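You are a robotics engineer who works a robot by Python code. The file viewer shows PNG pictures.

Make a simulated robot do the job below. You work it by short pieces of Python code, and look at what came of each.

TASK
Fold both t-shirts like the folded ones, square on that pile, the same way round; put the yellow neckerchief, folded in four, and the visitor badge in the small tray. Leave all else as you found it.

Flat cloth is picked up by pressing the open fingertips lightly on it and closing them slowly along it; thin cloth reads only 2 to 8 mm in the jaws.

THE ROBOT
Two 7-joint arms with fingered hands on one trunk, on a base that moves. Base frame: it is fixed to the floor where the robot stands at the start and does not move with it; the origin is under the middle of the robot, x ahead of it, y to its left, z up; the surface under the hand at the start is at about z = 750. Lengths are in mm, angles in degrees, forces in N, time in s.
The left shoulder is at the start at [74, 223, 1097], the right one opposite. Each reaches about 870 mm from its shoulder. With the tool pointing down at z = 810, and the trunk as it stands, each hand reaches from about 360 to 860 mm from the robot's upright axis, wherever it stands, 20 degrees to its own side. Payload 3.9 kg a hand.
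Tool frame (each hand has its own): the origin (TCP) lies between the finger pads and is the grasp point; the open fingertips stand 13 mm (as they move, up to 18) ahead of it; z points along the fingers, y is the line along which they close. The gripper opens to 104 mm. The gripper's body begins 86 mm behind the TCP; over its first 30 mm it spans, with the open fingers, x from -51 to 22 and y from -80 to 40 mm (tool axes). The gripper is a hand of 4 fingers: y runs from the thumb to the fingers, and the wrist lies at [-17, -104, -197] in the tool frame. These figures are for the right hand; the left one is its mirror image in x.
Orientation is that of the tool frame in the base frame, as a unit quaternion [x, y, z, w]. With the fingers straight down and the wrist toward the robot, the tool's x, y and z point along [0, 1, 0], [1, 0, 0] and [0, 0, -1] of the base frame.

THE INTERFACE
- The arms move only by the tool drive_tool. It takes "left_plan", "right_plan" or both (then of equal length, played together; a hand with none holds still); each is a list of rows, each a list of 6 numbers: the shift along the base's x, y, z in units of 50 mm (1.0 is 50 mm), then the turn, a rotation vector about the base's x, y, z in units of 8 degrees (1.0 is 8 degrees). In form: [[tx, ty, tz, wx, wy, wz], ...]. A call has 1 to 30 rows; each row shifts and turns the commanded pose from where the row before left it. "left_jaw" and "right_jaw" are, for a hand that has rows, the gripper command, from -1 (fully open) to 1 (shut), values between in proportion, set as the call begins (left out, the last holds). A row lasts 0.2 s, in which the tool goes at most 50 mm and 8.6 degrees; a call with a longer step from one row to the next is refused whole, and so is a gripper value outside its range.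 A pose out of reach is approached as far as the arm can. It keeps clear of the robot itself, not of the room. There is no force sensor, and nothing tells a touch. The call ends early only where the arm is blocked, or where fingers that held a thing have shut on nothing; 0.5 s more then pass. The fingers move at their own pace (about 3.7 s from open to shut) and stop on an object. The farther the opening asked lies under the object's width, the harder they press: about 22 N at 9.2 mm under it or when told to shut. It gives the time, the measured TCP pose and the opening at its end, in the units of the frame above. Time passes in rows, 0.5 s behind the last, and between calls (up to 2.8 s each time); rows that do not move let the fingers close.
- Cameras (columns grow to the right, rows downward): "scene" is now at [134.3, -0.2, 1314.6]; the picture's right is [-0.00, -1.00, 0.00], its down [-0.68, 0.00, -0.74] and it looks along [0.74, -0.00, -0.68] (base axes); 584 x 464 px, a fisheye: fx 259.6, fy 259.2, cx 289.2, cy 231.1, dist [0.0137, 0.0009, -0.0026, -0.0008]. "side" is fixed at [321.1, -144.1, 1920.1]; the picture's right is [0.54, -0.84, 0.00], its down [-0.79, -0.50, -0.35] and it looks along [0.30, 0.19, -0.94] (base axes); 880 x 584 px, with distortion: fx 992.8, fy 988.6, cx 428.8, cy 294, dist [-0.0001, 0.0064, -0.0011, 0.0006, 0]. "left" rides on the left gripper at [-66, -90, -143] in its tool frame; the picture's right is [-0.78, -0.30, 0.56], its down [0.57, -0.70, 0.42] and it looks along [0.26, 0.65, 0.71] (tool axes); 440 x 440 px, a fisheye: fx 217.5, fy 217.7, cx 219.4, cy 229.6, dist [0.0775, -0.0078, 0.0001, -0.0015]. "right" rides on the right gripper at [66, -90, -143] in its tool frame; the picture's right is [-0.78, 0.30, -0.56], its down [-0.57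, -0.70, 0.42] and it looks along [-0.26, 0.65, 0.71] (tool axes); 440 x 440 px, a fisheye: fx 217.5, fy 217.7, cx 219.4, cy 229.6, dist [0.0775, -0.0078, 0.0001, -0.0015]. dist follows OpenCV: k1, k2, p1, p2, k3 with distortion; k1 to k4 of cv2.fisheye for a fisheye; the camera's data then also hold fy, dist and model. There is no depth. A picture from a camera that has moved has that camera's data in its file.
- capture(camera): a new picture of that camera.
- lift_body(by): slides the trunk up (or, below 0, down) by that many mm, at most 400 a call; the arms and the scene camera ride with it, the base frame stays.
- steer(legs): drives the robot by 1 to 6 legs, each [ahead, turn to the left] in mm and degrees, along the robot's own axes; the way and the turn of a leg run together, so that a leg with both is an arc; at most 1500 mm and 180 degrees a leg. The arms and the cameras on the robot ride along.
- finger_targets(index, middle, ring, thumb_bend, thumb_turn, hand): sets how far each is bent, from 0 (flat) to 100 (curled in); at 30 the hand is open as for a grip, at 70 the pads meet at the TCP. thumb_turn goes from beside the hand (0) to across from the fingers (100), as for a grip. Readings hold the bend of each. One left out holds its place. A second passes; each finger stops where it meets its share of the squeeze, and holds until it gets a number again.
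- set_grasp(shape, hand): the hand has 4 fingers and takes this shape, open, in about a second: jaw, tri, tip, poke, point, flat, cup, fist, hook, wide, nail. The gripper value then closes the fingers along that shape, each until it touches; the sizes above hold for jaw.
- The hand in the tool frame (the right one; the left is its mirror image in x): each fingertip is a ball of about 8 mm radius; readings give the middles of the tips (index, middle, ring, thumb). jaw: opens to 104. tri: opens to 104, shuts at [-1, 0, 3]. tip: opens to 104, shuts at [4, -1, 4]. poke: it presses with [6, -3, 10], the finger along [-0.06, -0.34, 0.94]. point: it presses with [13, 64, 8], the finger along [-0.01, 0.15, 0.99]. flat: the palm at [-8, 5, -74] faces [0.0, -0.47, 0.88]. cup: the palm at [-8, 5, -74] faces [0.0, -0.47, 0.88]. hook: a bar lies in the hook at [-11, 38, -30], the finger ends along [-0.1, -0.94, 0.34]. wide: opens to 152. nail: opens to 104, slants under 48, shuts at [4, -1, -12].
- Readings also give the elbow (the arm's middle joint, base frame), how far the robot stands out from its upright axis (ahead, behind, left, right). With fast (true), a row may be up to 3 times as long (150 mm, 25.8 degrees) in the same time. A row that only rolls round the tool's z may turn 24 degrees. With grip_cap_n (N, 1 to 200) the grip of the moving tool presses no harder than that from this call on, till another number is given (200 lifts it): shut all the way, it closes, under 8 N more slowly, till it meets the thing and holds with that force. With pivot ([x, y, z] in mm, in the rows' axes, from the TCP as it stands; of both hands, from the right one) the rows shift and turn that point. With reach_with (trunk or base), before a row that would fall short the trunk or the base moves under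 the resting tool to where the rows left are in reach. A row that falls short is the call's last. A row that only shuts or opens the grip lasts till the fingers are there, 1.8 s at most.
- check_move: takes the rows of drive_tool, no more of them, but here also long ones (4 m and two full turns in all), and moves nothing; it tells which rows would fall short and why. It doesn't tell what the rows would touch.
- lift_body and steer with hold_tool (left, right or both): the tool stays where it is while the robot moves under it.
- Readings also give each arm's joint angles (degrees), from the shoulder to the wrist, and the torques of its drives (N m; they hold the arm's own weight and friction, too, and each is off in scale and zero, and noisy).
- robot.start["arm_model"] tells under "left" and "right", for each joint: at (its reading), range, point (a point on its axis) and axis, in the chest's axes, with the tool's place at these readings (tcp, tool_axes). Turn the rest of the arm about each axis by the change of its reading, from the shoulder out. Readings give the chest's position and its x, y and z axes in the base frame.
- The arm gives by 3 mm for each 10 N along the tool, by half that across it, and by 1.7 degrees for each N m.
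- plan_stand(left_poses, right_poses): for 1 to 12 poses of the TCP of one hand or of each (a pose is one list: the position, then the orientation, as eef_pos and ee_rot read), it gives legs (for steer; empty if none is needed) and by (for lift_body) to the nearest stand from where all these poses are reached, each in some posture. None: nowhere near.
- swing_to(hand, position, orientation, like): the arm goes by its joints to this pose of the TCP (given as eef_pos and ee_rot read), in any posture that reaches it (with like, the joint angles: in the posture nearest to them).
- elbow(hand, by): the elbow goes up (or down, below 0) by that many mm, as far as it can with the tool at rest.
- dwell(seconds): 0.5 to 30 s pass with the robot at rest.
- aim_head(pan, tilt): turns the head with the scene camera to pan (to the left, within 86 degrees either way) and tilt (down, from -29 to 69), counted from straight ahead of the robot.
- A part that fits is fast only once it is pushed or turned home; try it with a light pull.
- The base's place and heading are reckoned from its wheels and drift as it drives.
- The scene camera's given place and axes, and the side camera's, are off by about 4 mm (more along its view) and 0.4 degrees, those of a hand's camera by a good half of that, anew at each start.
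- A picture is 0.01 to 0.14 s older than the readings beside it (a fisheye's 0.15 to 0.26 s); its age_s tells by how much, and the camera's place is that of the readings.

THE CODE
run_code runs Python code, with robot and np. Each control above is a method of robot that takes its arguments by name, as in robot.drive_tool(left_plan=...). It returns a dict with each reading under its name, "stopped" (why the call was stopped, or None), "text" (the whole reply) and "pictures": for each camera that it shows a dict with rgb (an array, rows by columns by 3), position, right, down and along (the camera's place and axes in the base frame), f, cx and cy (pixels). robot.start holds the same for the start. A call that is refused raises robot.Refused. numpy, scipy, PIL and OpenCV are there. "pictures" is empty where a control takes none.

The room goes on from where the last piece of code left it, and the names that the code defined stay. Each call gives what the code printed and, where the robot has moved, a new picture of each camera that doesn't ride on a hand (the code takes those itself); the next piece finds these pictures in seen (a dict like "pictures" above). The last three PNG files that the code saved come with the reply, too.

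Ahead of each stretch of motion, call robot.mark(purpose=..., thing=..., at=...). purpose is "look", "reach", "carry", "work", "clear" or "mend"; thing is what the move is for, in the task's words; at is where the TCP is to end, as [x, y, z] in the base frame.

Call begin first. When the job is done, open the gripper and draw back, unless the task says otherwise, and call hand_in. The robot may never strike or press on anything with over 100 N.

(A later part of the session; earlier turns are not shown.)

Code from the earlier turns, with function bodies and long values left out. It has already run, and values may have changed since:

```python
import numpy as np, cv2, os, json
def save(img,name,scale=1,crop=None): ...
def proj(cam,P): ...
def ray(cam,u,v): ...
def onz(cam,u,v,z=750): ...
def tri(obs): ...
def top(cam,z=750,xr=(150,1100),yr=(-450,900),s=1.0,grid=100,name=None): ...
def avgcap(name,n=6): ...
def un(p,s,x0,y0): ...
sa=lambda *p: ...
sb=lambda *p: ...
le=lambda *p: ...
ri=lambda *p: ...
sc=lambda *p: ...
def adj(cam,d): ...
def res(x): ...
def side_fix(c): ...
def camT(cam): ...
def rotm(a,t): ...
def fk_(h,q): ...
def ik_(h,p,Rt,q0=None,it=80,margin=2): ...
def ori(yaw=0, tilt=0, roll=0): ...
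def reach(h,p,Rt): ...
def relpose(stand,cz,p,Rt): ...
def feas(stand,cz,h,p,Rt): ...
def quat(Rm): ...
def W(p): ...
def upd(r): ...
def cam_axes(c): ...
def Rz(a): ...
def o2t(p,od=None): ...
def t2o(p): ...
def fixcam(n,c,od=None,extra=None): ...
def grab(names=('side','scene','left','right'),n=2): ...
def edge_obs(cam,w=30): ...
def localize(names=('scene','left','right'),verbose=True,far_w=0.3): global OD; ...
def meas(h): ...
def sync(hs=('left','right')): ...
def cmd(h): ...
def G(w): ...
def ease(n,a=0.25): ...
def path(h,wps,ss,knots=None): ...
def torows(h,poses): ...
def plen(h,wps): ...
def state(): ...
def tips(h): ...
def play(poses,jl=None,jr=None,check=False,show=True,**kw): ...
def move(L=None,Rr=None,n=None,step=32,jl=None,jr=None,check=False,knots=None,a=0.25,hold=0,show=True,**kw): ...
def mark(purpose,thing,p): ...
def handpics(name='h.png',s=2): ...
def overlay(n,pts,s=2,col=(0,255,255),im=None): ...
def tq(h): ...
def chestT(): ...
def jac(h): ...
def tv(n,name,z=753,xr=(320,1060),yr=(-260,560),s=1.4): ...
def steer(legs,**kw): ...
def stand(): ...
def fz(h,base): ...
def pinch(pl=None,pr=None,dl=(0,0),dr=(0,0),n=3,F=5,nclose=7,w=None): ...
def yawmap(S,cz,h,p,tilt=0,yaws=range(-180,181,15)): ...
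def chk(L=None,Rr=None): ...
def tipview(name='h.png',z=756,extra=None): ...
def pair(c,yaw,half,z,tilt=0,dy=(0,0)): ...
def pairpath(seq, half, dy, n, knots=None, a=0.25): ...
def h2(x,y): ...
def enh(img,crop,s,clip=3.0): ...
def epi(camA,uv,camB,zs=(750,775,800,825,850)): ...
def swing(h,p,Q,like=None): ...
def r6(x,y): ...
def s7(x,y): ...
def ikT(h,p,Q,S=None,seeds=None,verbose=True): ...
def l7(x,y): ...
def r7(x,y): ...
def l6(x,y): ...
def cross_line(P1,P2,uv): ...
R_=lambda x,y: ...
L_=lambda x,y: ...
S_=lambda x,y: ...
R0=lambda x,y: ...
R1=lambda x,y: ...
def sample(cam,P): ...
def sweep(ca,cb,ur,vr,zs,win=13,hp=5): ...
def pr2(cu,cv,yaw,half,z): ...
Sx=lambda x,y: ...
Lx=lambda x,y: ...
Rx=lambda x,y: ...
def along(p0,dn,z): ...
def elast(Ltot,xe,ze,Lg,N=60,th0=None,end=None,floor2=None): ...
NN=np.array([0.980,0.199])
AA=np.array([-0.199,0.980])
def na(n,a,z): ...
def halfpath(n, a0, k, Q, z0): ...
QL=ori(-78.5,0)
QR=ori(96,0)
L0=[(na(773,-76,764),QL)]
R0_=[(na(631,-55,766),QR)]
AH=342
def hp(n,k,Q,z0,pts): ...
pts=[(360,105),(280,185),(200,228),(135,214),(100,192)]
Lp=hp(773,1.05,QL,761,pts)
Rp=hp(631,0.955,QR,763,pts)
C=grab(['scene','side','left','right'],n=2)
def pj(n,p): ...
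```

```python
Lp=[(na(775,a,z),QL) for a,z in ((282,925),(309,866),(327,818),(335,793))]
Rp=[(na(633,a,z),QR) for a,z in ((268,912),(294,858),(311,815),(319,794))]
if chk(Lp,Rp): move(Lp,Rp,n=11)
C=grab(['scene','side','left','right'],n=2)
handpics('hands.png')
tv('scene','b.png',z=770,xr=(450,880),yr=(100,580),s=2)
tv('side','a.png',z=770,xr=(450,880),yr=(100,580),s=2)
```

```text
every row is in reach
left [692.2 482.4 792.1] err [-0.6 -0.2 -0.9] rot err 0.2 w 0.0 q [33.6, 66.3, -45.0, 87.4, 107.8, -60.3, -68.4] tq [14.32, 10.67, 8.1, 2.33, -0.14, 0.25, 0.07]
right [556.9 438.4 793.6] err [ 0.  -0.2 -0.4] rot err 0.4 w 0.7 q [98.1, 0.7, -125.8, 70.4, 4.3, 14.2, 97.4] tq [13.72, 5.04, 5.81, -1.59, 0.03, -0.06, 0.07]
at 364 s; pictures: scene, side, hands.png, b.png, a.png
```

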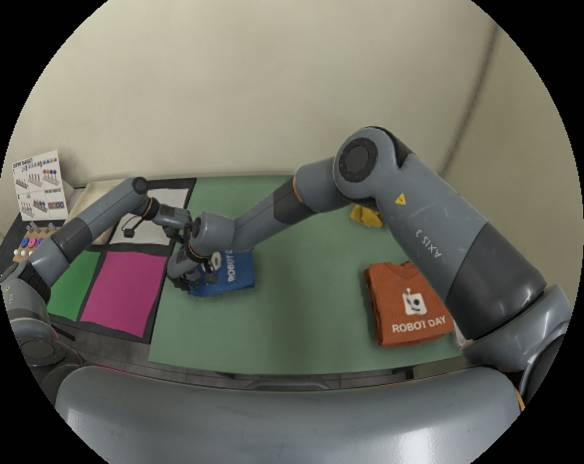

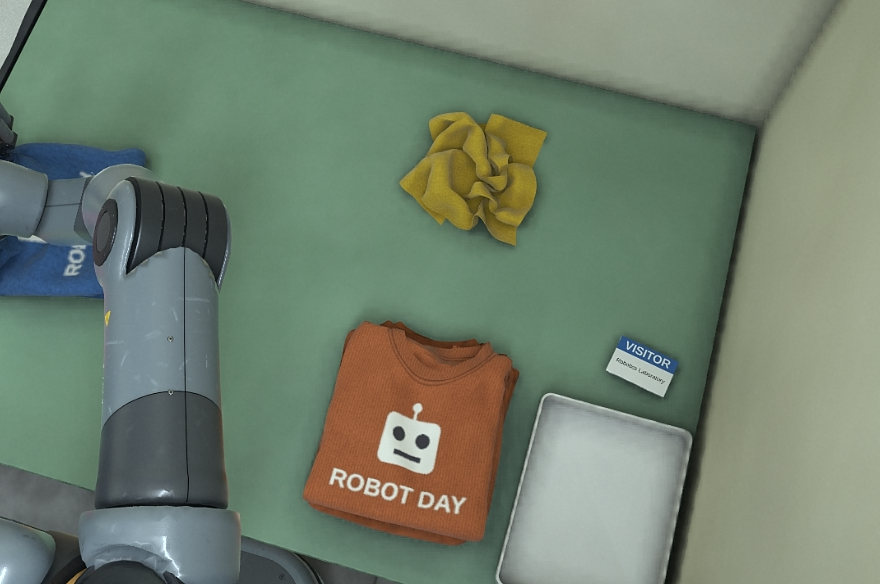

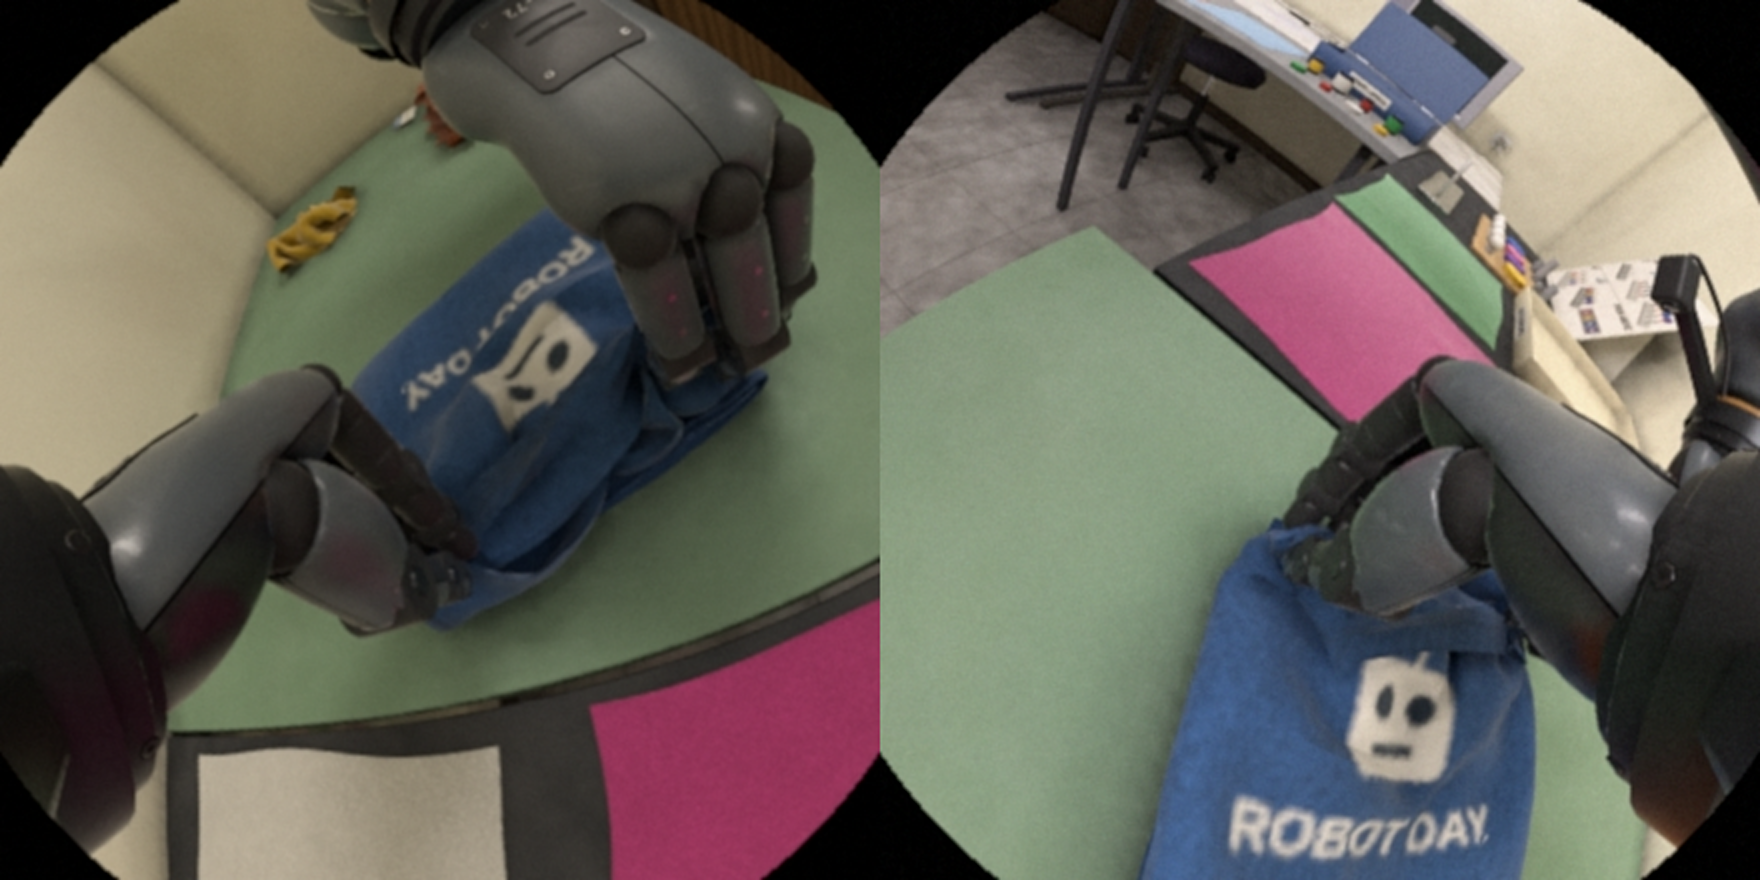

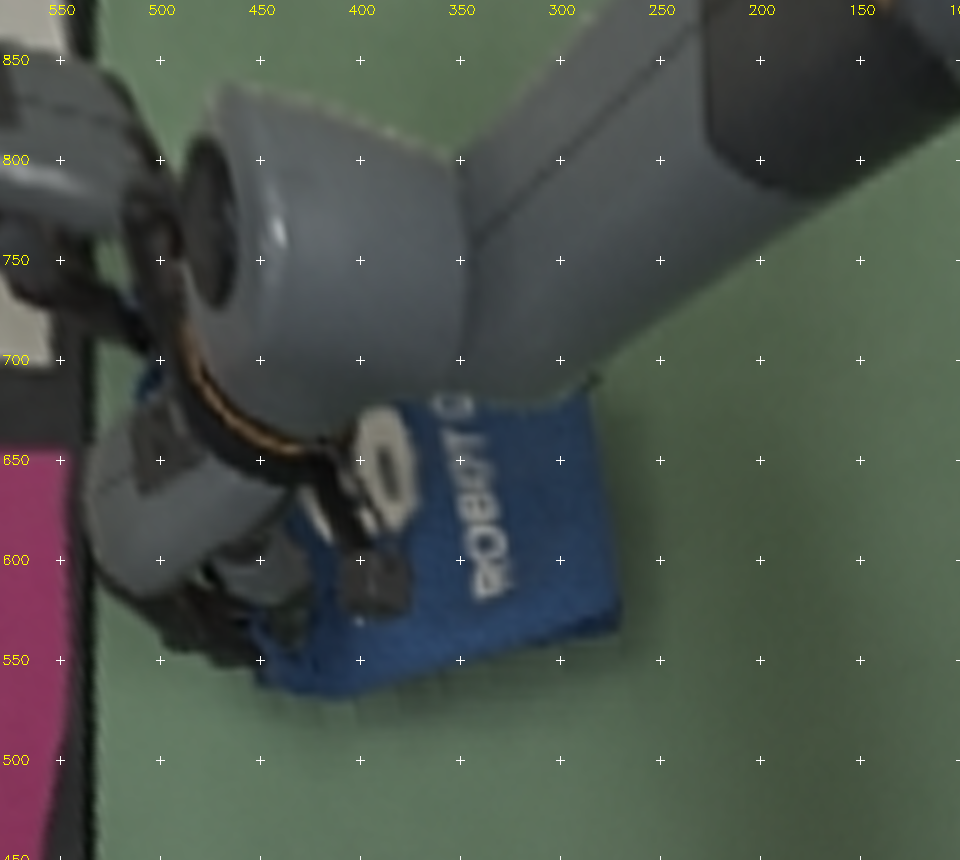

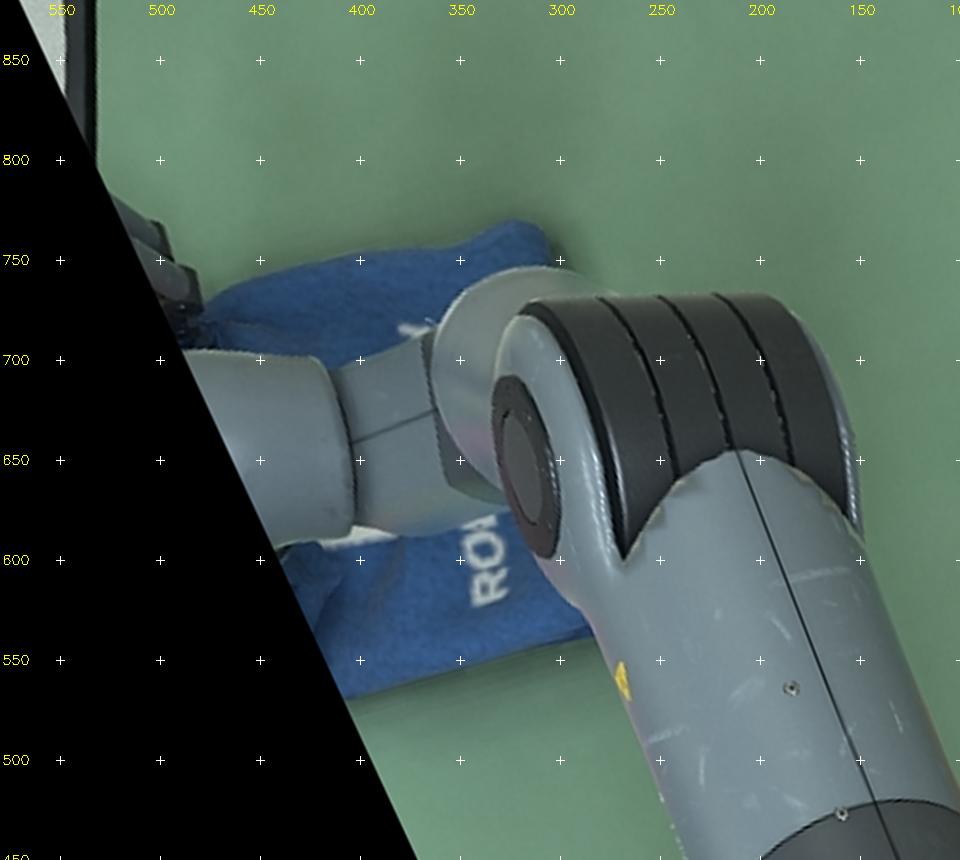

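```python
L1=[(na(768,330,790),QL),(na(760,326,786),QL)]
R1_=[(na(640,314,792),QR),(na(648,310,789),QR)]
L2=[(na(760,380,786),QL),(na(760,420,786),QL),(na(760,425,835),QL)]
R2_=[(na(648,364,788),QR),(na(648,404,788),QR),(na(645,405,837),QR)]
if chk(L1+L2,R1_+R2_):
    mark('work','blue t-shirt, smooth the collar',na(704,415,787))
    move(L1,R1_,n=8,jl=G(60),jr=G(60),knots=[0,6,8],show=False)
    move(L2,R2_,n=13,jl=G(40),jr=G(40))
C=grab(['scene','side','left','right'],n=3)
handpics('hands.png')
tv('scene','b.png',z=770,xr=(450,880),yr=(100,580),s=2)
tv('side','a.png',z=770,xr=(450,880),yr=(100,580),s=2)
```

```text
right hand would fall short: row 4 (row 4: the arm would meet the robot's body; short by 10.0 mm and 0.0 degrees; another posture of the arm reaches the last pose; with reach_with the robot looks for a place from which the rows are in reach)
at 364 s; pictures: scene, side, hands.png, b.png, a.png
```

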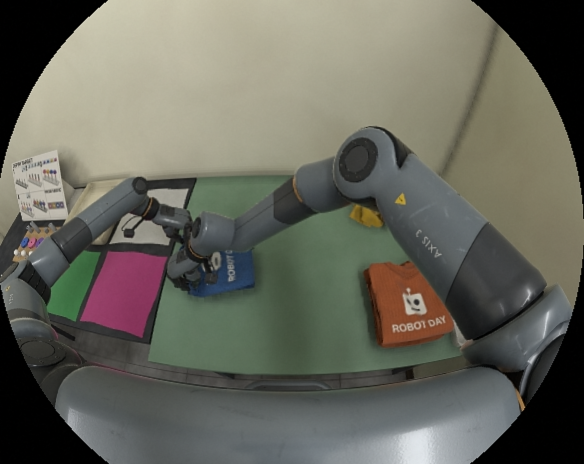

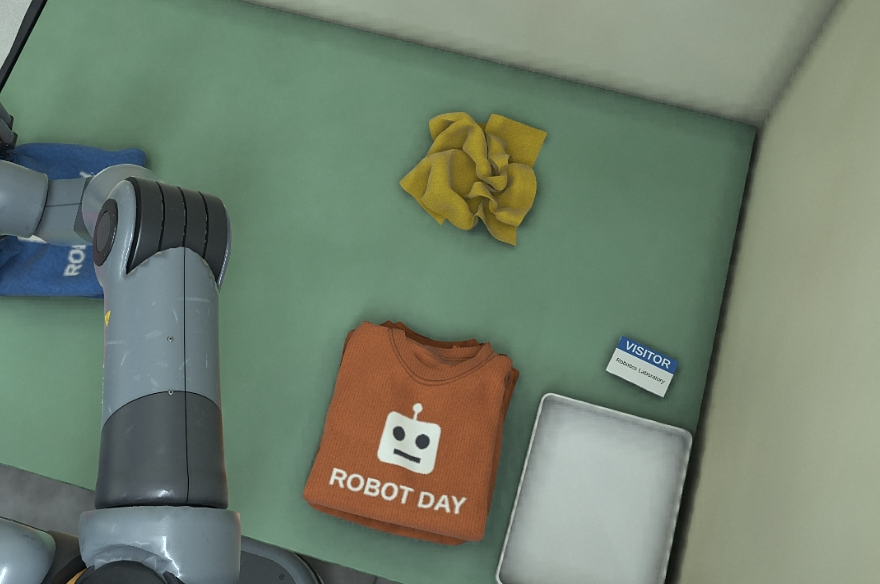

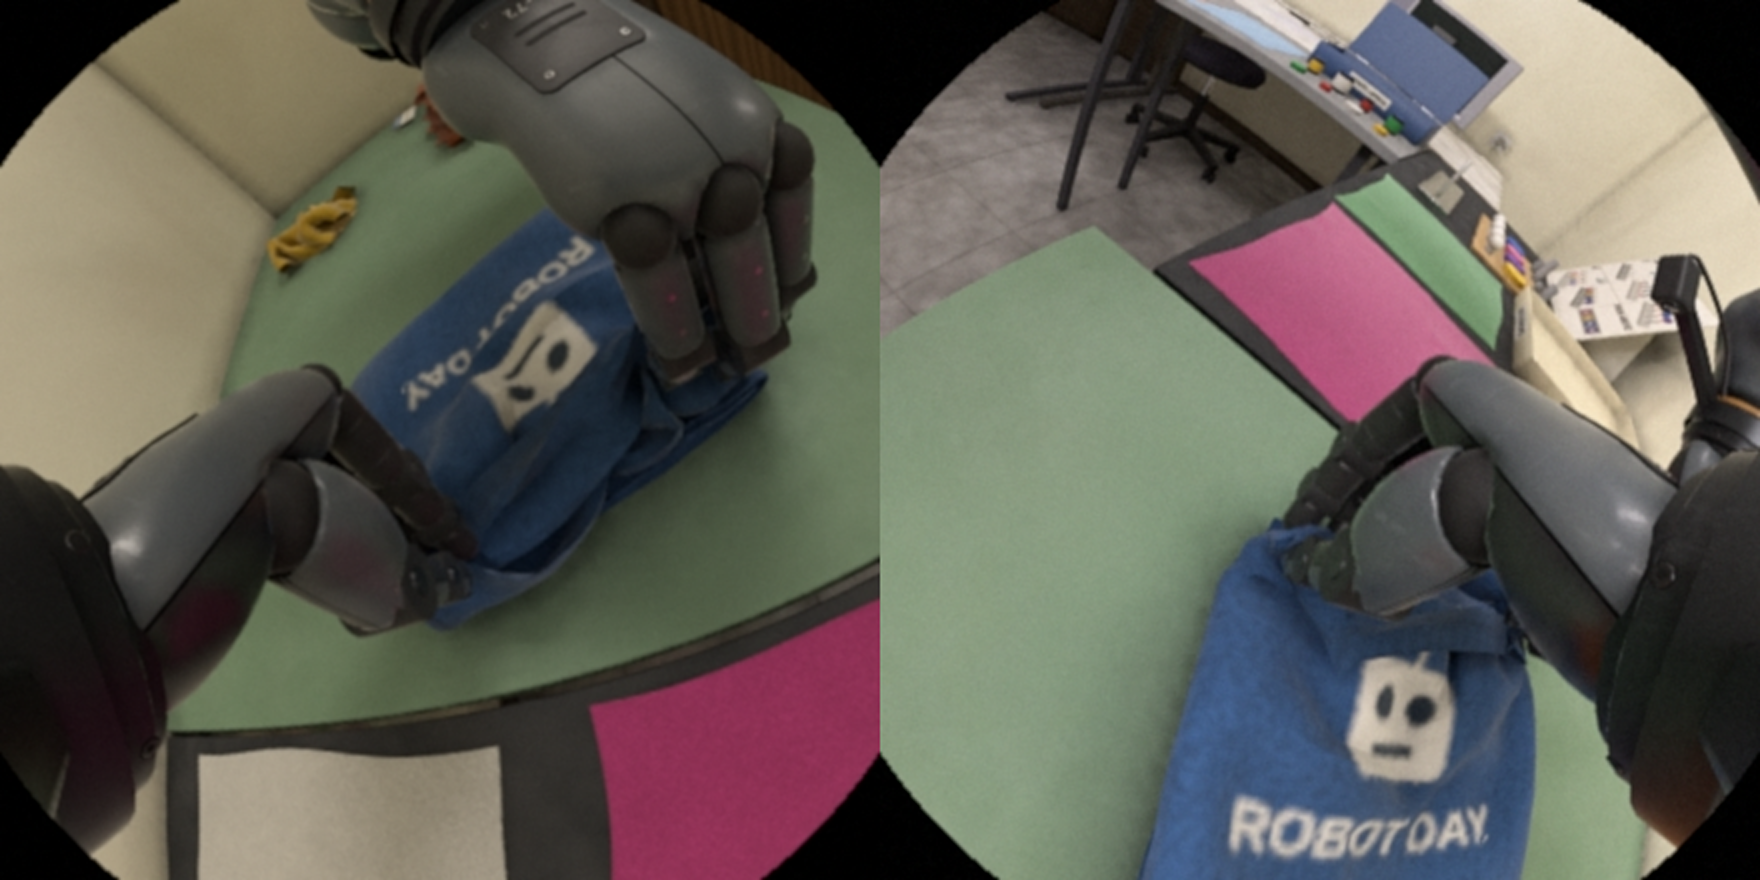

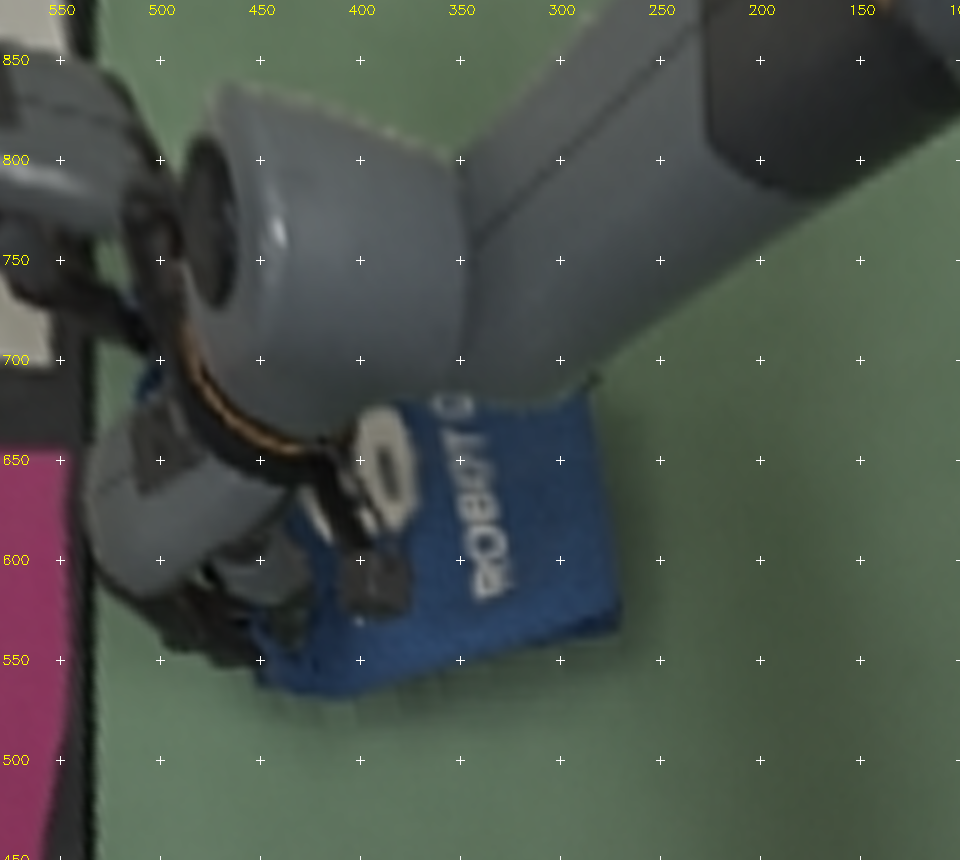

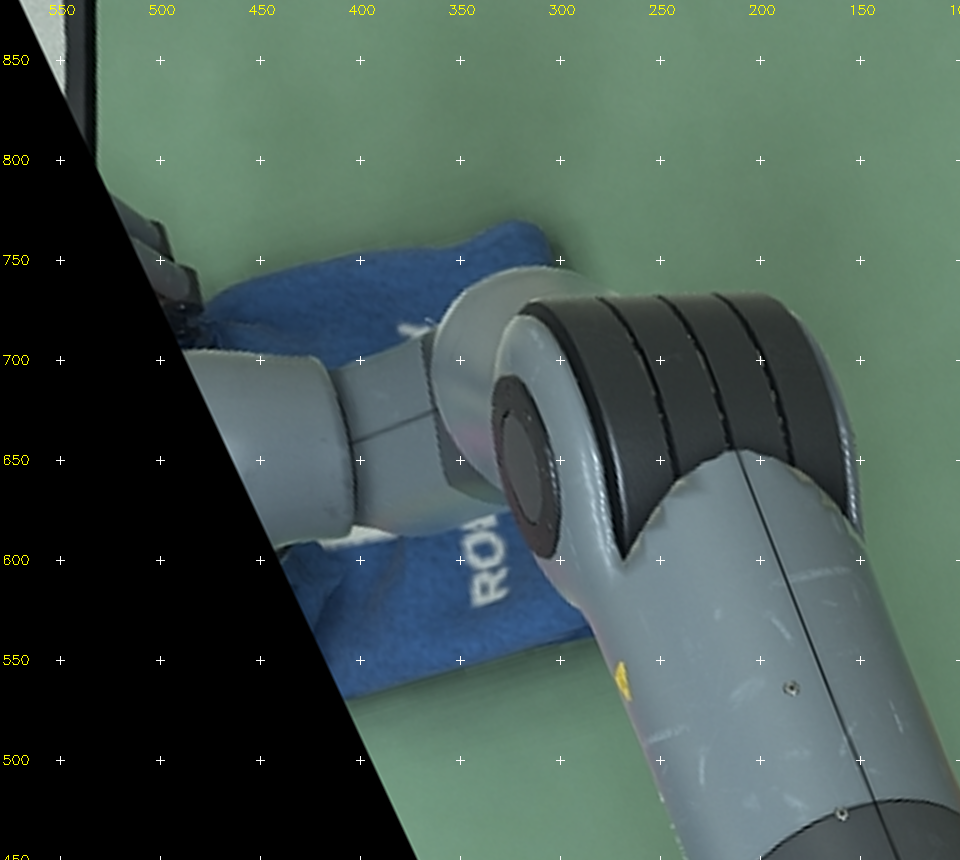

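```python
R2_=[(na(648,364,790),ori(96,6)),(na(648,402,795),ori(96,16)),(na(645,400,842),ori(94,16))]
if chk(L1+L2,R1_+R2_):
    mark('work','blue t-shirt, smooth the collar',na(704,415,787))
    move(L1,R1_,n=8,jl=G(60),jr=G(60),knots=[0,6,8],show=False)
    move(L2,R2_,n=13,jl=G(40),jr=G(40))
C=grab(['scene','side','left','right'],n=3)
handpics('hands.png')
tv('left','b.png',z=772,xr=(480,820),yr=(240,580),s=2.5)
tv('right','a.png',z=772,xr=(480,820),yr=(240,580),s=2.5)
```

```text
every row is in reach
STOPPED: stopped in row 9 (left hand): the held thing left the tool; the commanded pose is now the measured one
time_s: 368.6
left_eef_pos: [468.6, 722.8, 786.3]
left_ee_rot: [0.97, 0.244, 0.001, 0.001]
left_grip_width: 38.9
left_shape: jaw
left_bend: [54.0, 55.0, 55.0, 57.0, 100.0]
left_fingertips: [[-9.2, 27.7, 3.5], [10.8, 28.2, 4.3], [31.9, 26.9, 0.5], [0.4, -29.2, 2.0]]
left_joint angles: [28.2, 72.6, -41.7, 83.2, 115.7, -63.5, -80.1]
left_joint torques: [13.43, 11.62, 7.82, 1.26, -0.04, 0.09, 0.06]
left_elbow: [122.8, 721.9, 1115.2]
right_eef_pos: [378.3, 654.0, 794.1]
right_ee_rot: [-0.195, 0.972, 0.128, -0.026]
right_grip_width: 32.4
right_shape: jaw
right_bend: [57.0, 56.0, 60.0, 60.0, 100.0]
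r
left [661.5 561.9 786.3] err [0. 0. 0.] rot err 0.0 w 38.9 q [28.2, 72.6, -41.7, 83.2, 115.7, -63.5, -80.1] tq [13.43, 11.62, 7.82, 1.26, -0.04, 0.09, 0.06]
right [555.3 521.8 794.1] err [0. 0. 0.] rot err 0.0 w 32.4 q [77.8, -6.2, -109.5, 50.0, -10.5, 18.8, 92.6] tq [13.96, 1.36, 6.46, 0.18, 0.18, -0.05, 0.12]
Traceback (most recent call last):
  File "code127", line 5, in <module>
    move(L2,R2_,n=13,jl=G(40),jr=G(40))
    ~~~~^^^^^^^^^^^^^^^^^^^^^^^^^^^^^^^
  File "code13", line 58, in move
    return play({h:path(h,w[h],ss,knots) for h in w},jl,jr,check,show,**kw)
  File "code13", line 50, in play
    print(r['text'][:600]); sync(list(rows)); state(); raise RuntimeError('stopped')
                                                       ^^^^^^^^^^^^^^^^^^^^^^^^^^^^^
RuntimeError: stopped
at 369 s; pictures: scene, side
```

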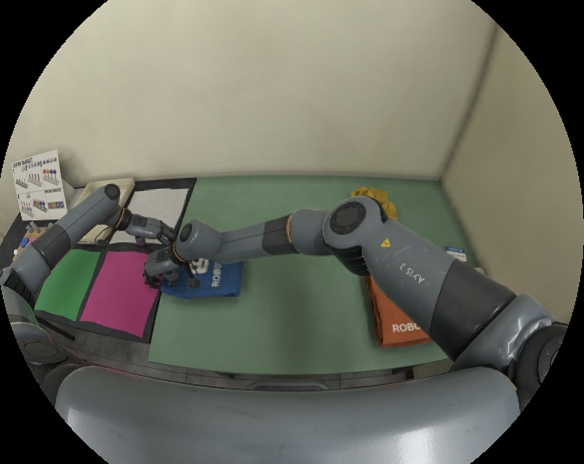

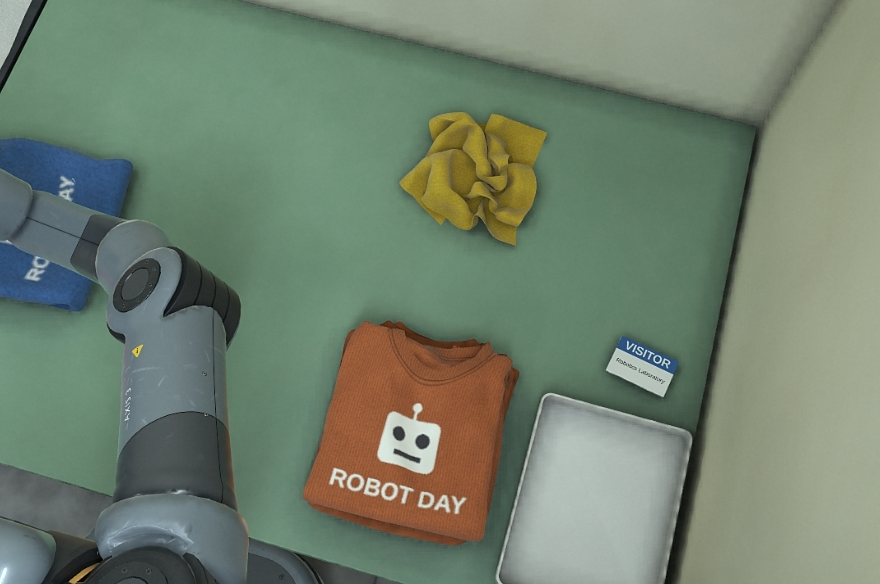

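```python
C=grab(['scene','side','left','right'],n=3)
handpics('hands.png')
tv('left','b.png',z=770,xr=(460,820),yr=(270,630),s=2.5)
tv('scene','a.png',z=768,xr=(460,820),yr=(270,630),s=2.5)
```

```text
at 369 s; pictures: hands.png, b.png, a.png
```

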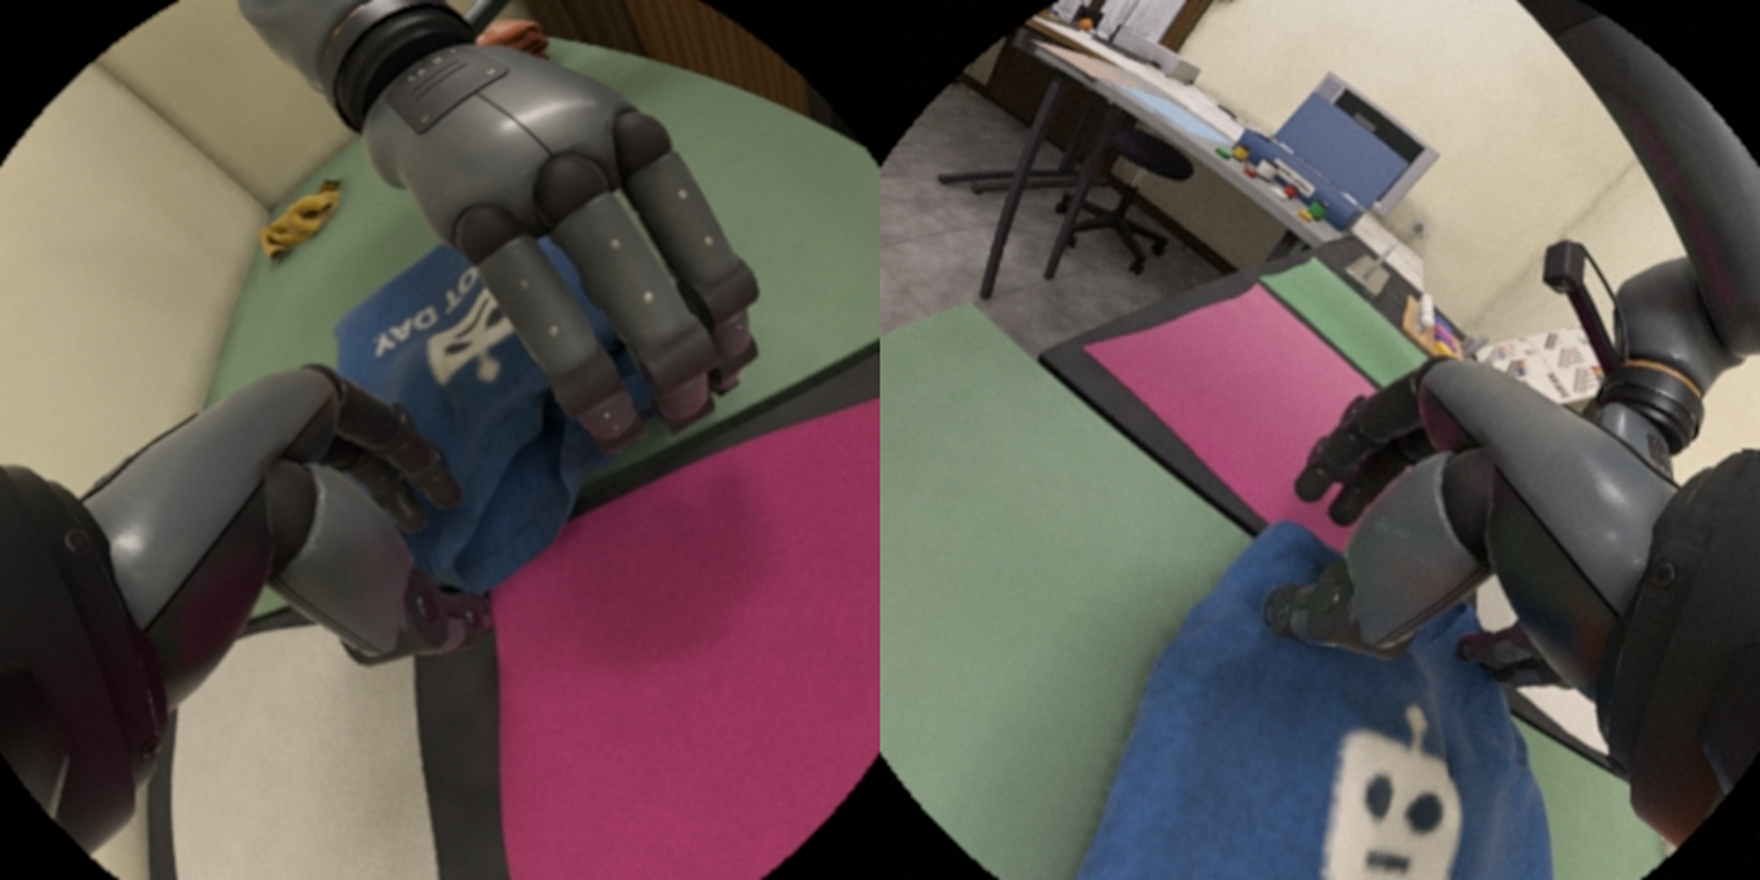

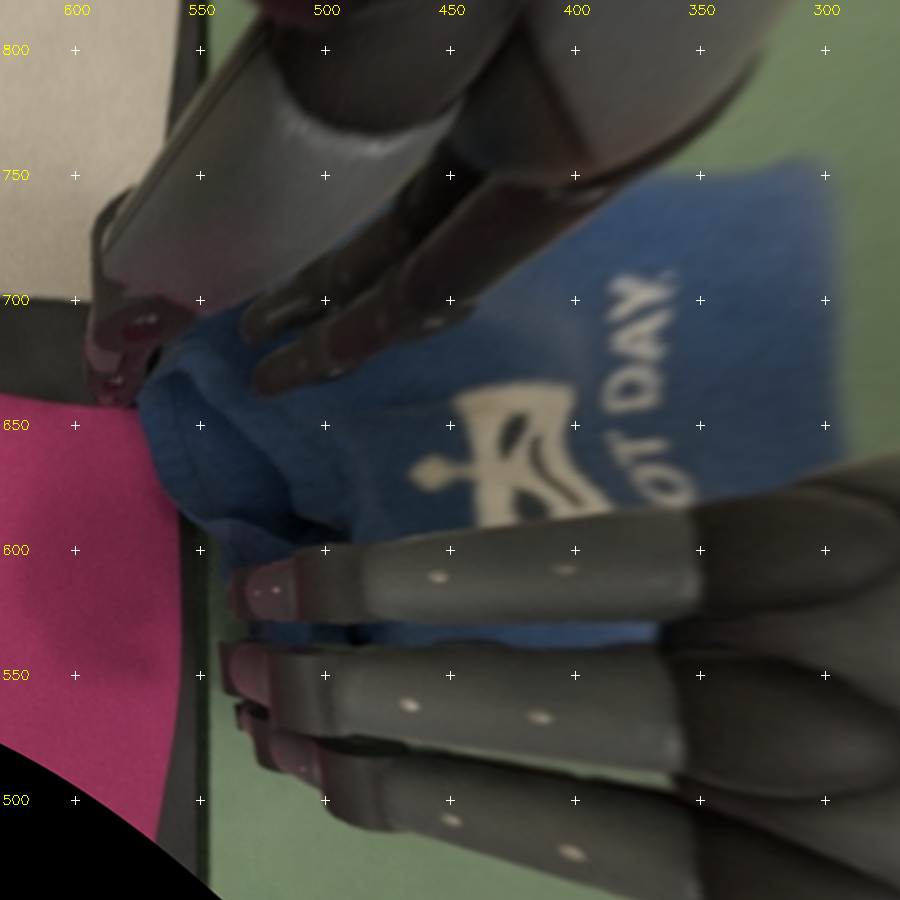

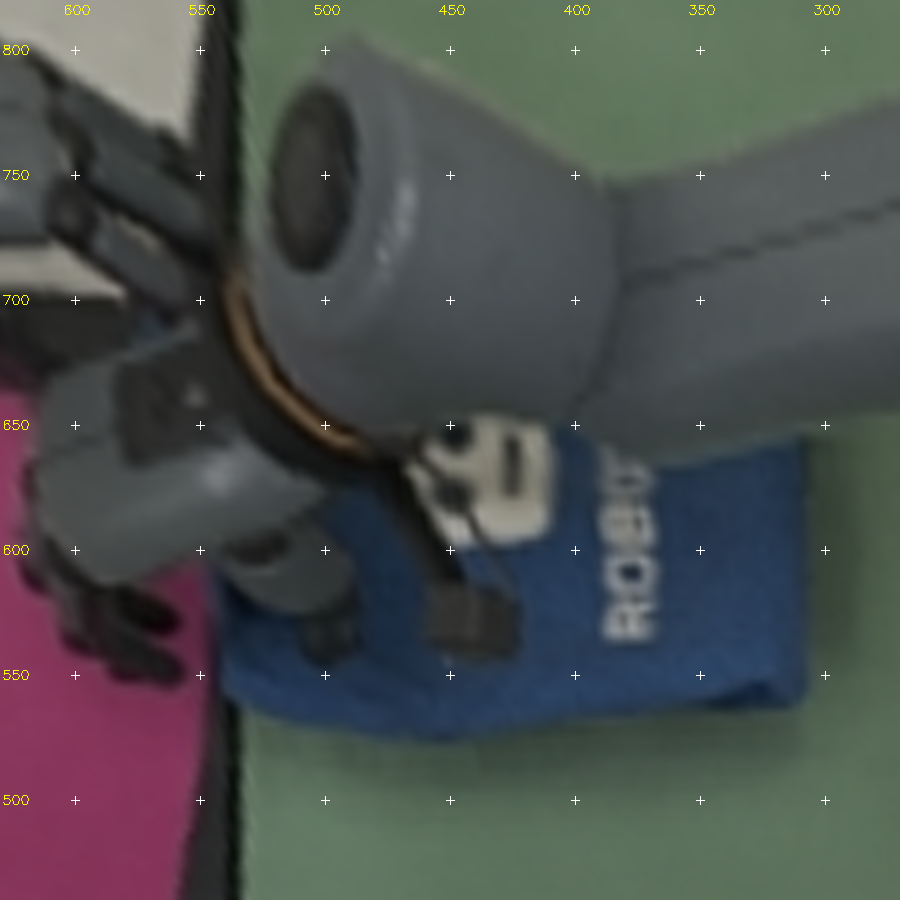

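```python
sync()
mark('reach','blue t-shirt, slide it away from the edge',(640,425,790))
L=[((662,562,825),ori(-76,0)),((690,540,880),ori(-55,5)),((700,500,920),ori(-25,8))]
Rr=[((555,520,830),ori(96,14)),((595,470,850),ori(93,6)),((640,425,835),ori(90,0))]
L=[((662,562,825),ori(-76,0)),((670,590,880),ori(-55,5)),((660,620,920),ori(-25,8))]
if chk(L,Rr): move(L,Rr,n=11,jl=G(60),jr=G(96))
C=grab(['scene','side','left','right'],n=3)
handpics('hands.png')
tv('left','b.png',z=772,xr=(460,820),yr=(270,630),s=2.5)
tv('scene','a.png',z=768,xr=(460,820),yr=(270,630),s=2.5)
```

```text
every row is in reach
left [659.5 619.7 920.1] err [-0.5 -0.3  0.1] rot err 0.2 w 58.3 q [10.2, 110.0, -33.2, 111.2, 127.0, -19.9, -31.8] tq [9.25, 12.71, 8.15, -2.19, -0.53, 0.61, 0.02]
right [640.3 425.2 835.1] err [0.3 0.2 0.1] rot err 0.3 w 92.9 q [96.8, 4.2, -122.3, 58.2, -8.1, 25.1, 110.1] tq [16.77, 5.94, 5.55, -2.76, 0.42, -0.26, 0.11]
at 372 s; pictures: scene, side, hands.png, b.png, a.png
```

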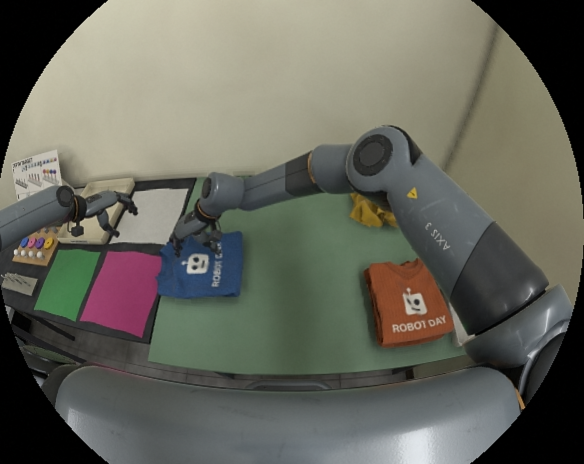

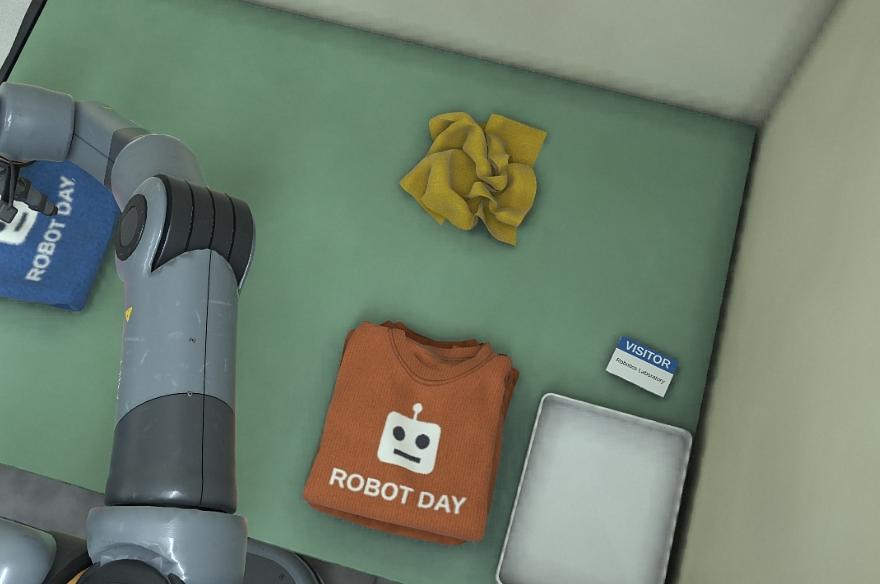

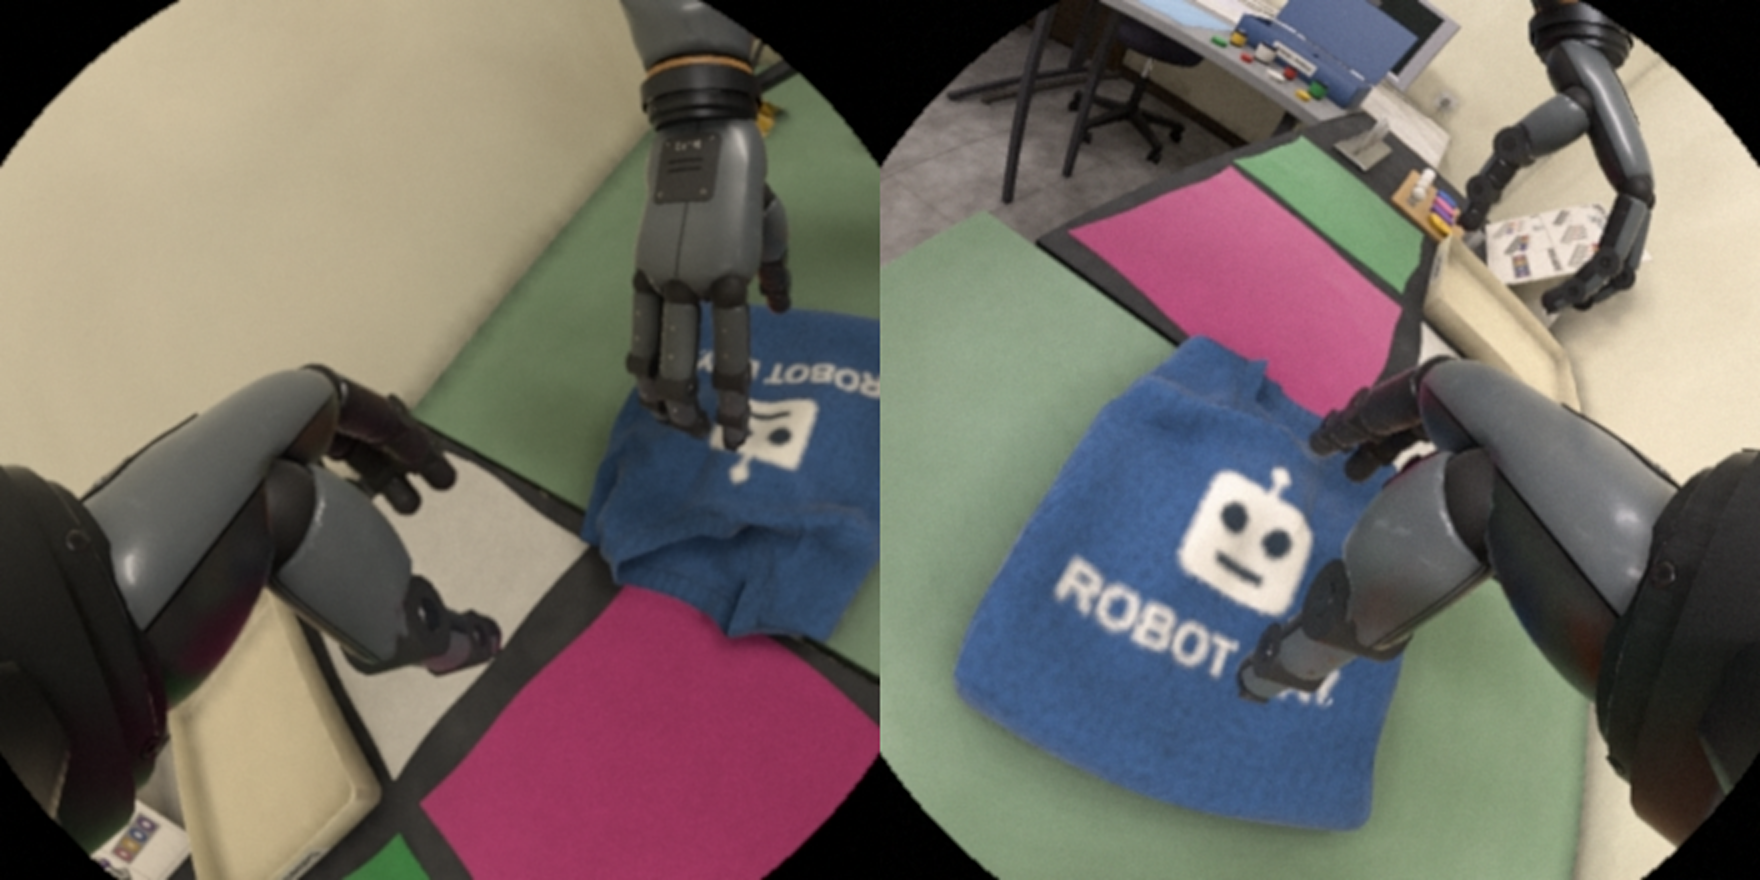

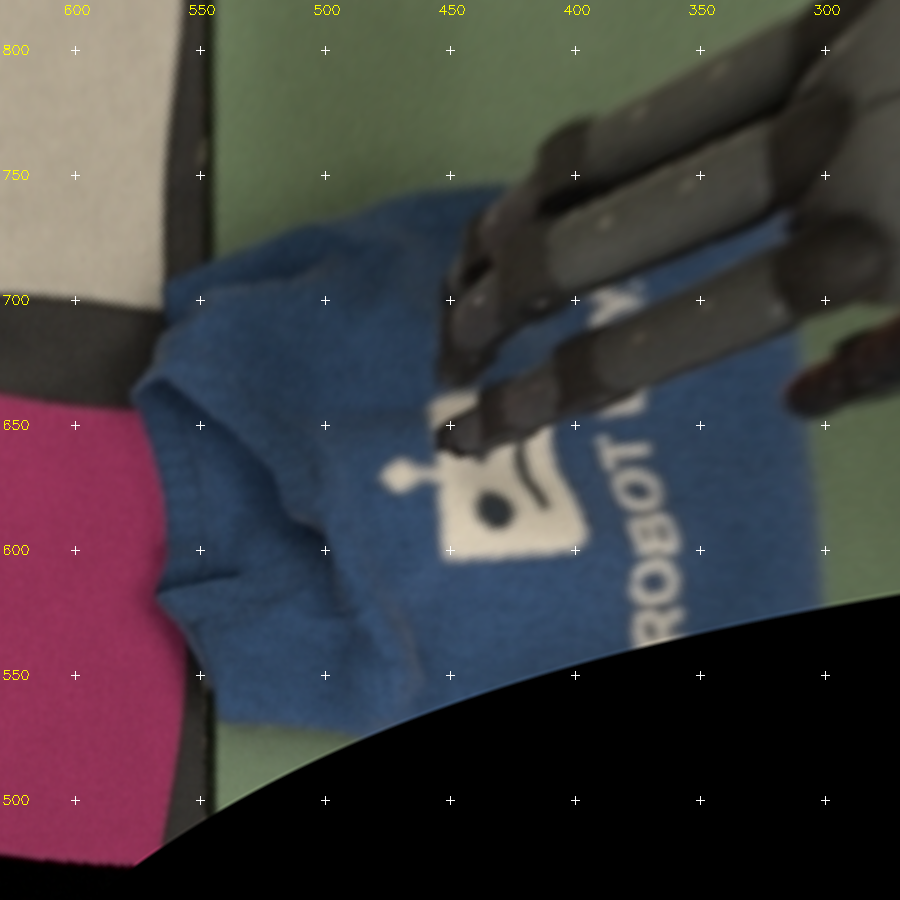

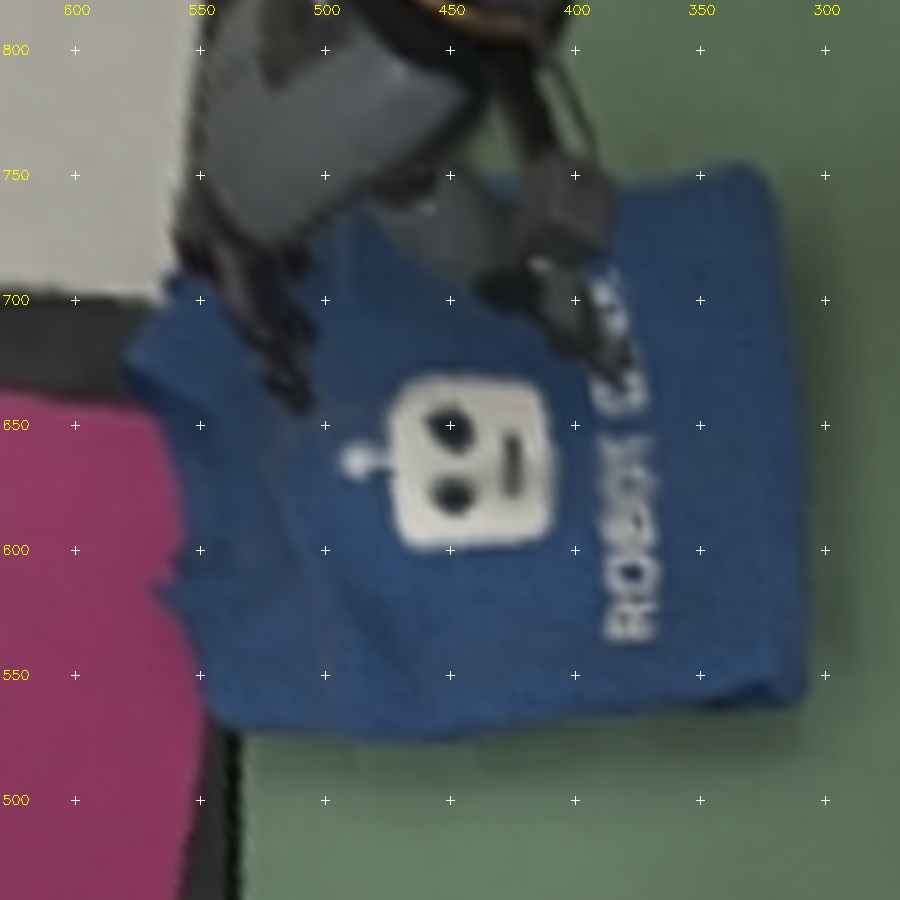

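```python
path_=[((632,380,0),84),((610,300,0),62),((575,215,0),32),((548,160,0),8),((540,145,0),-1)]
def slide(z): return [((p[0],p[1],z),ori(y,0)) for p,y in path_]
if chk(None,[((638,420,780),ori(90,0))]+slide(780)):
    move(None,[((638,420,782),ori(90,0))],n=5)
```

```text
every row is in reach
left [659.8 619.8 920.2] err [-0.2 -0.2  0.2] rot err 0.2 w 58.3 q [10.3, 109.9, -33.1, 111.2, 127.0, -20.0, -32.0] tq [8.83, 12.68, 8.06, -1.98, -0.49, 0.69, 0.03]
right [638.3 420.5 782.6] err [0.3 0.5 0.6] rot err 0.3 w 93.2 q [89.1, 0.8, -123.6, 51.7, -8.0, 24.4, 105.6] tq [15.32, 4.24, 5.58, -2.15, 0.34, -0.16, 0.04]
at 373 s; pictures: scene, side
```

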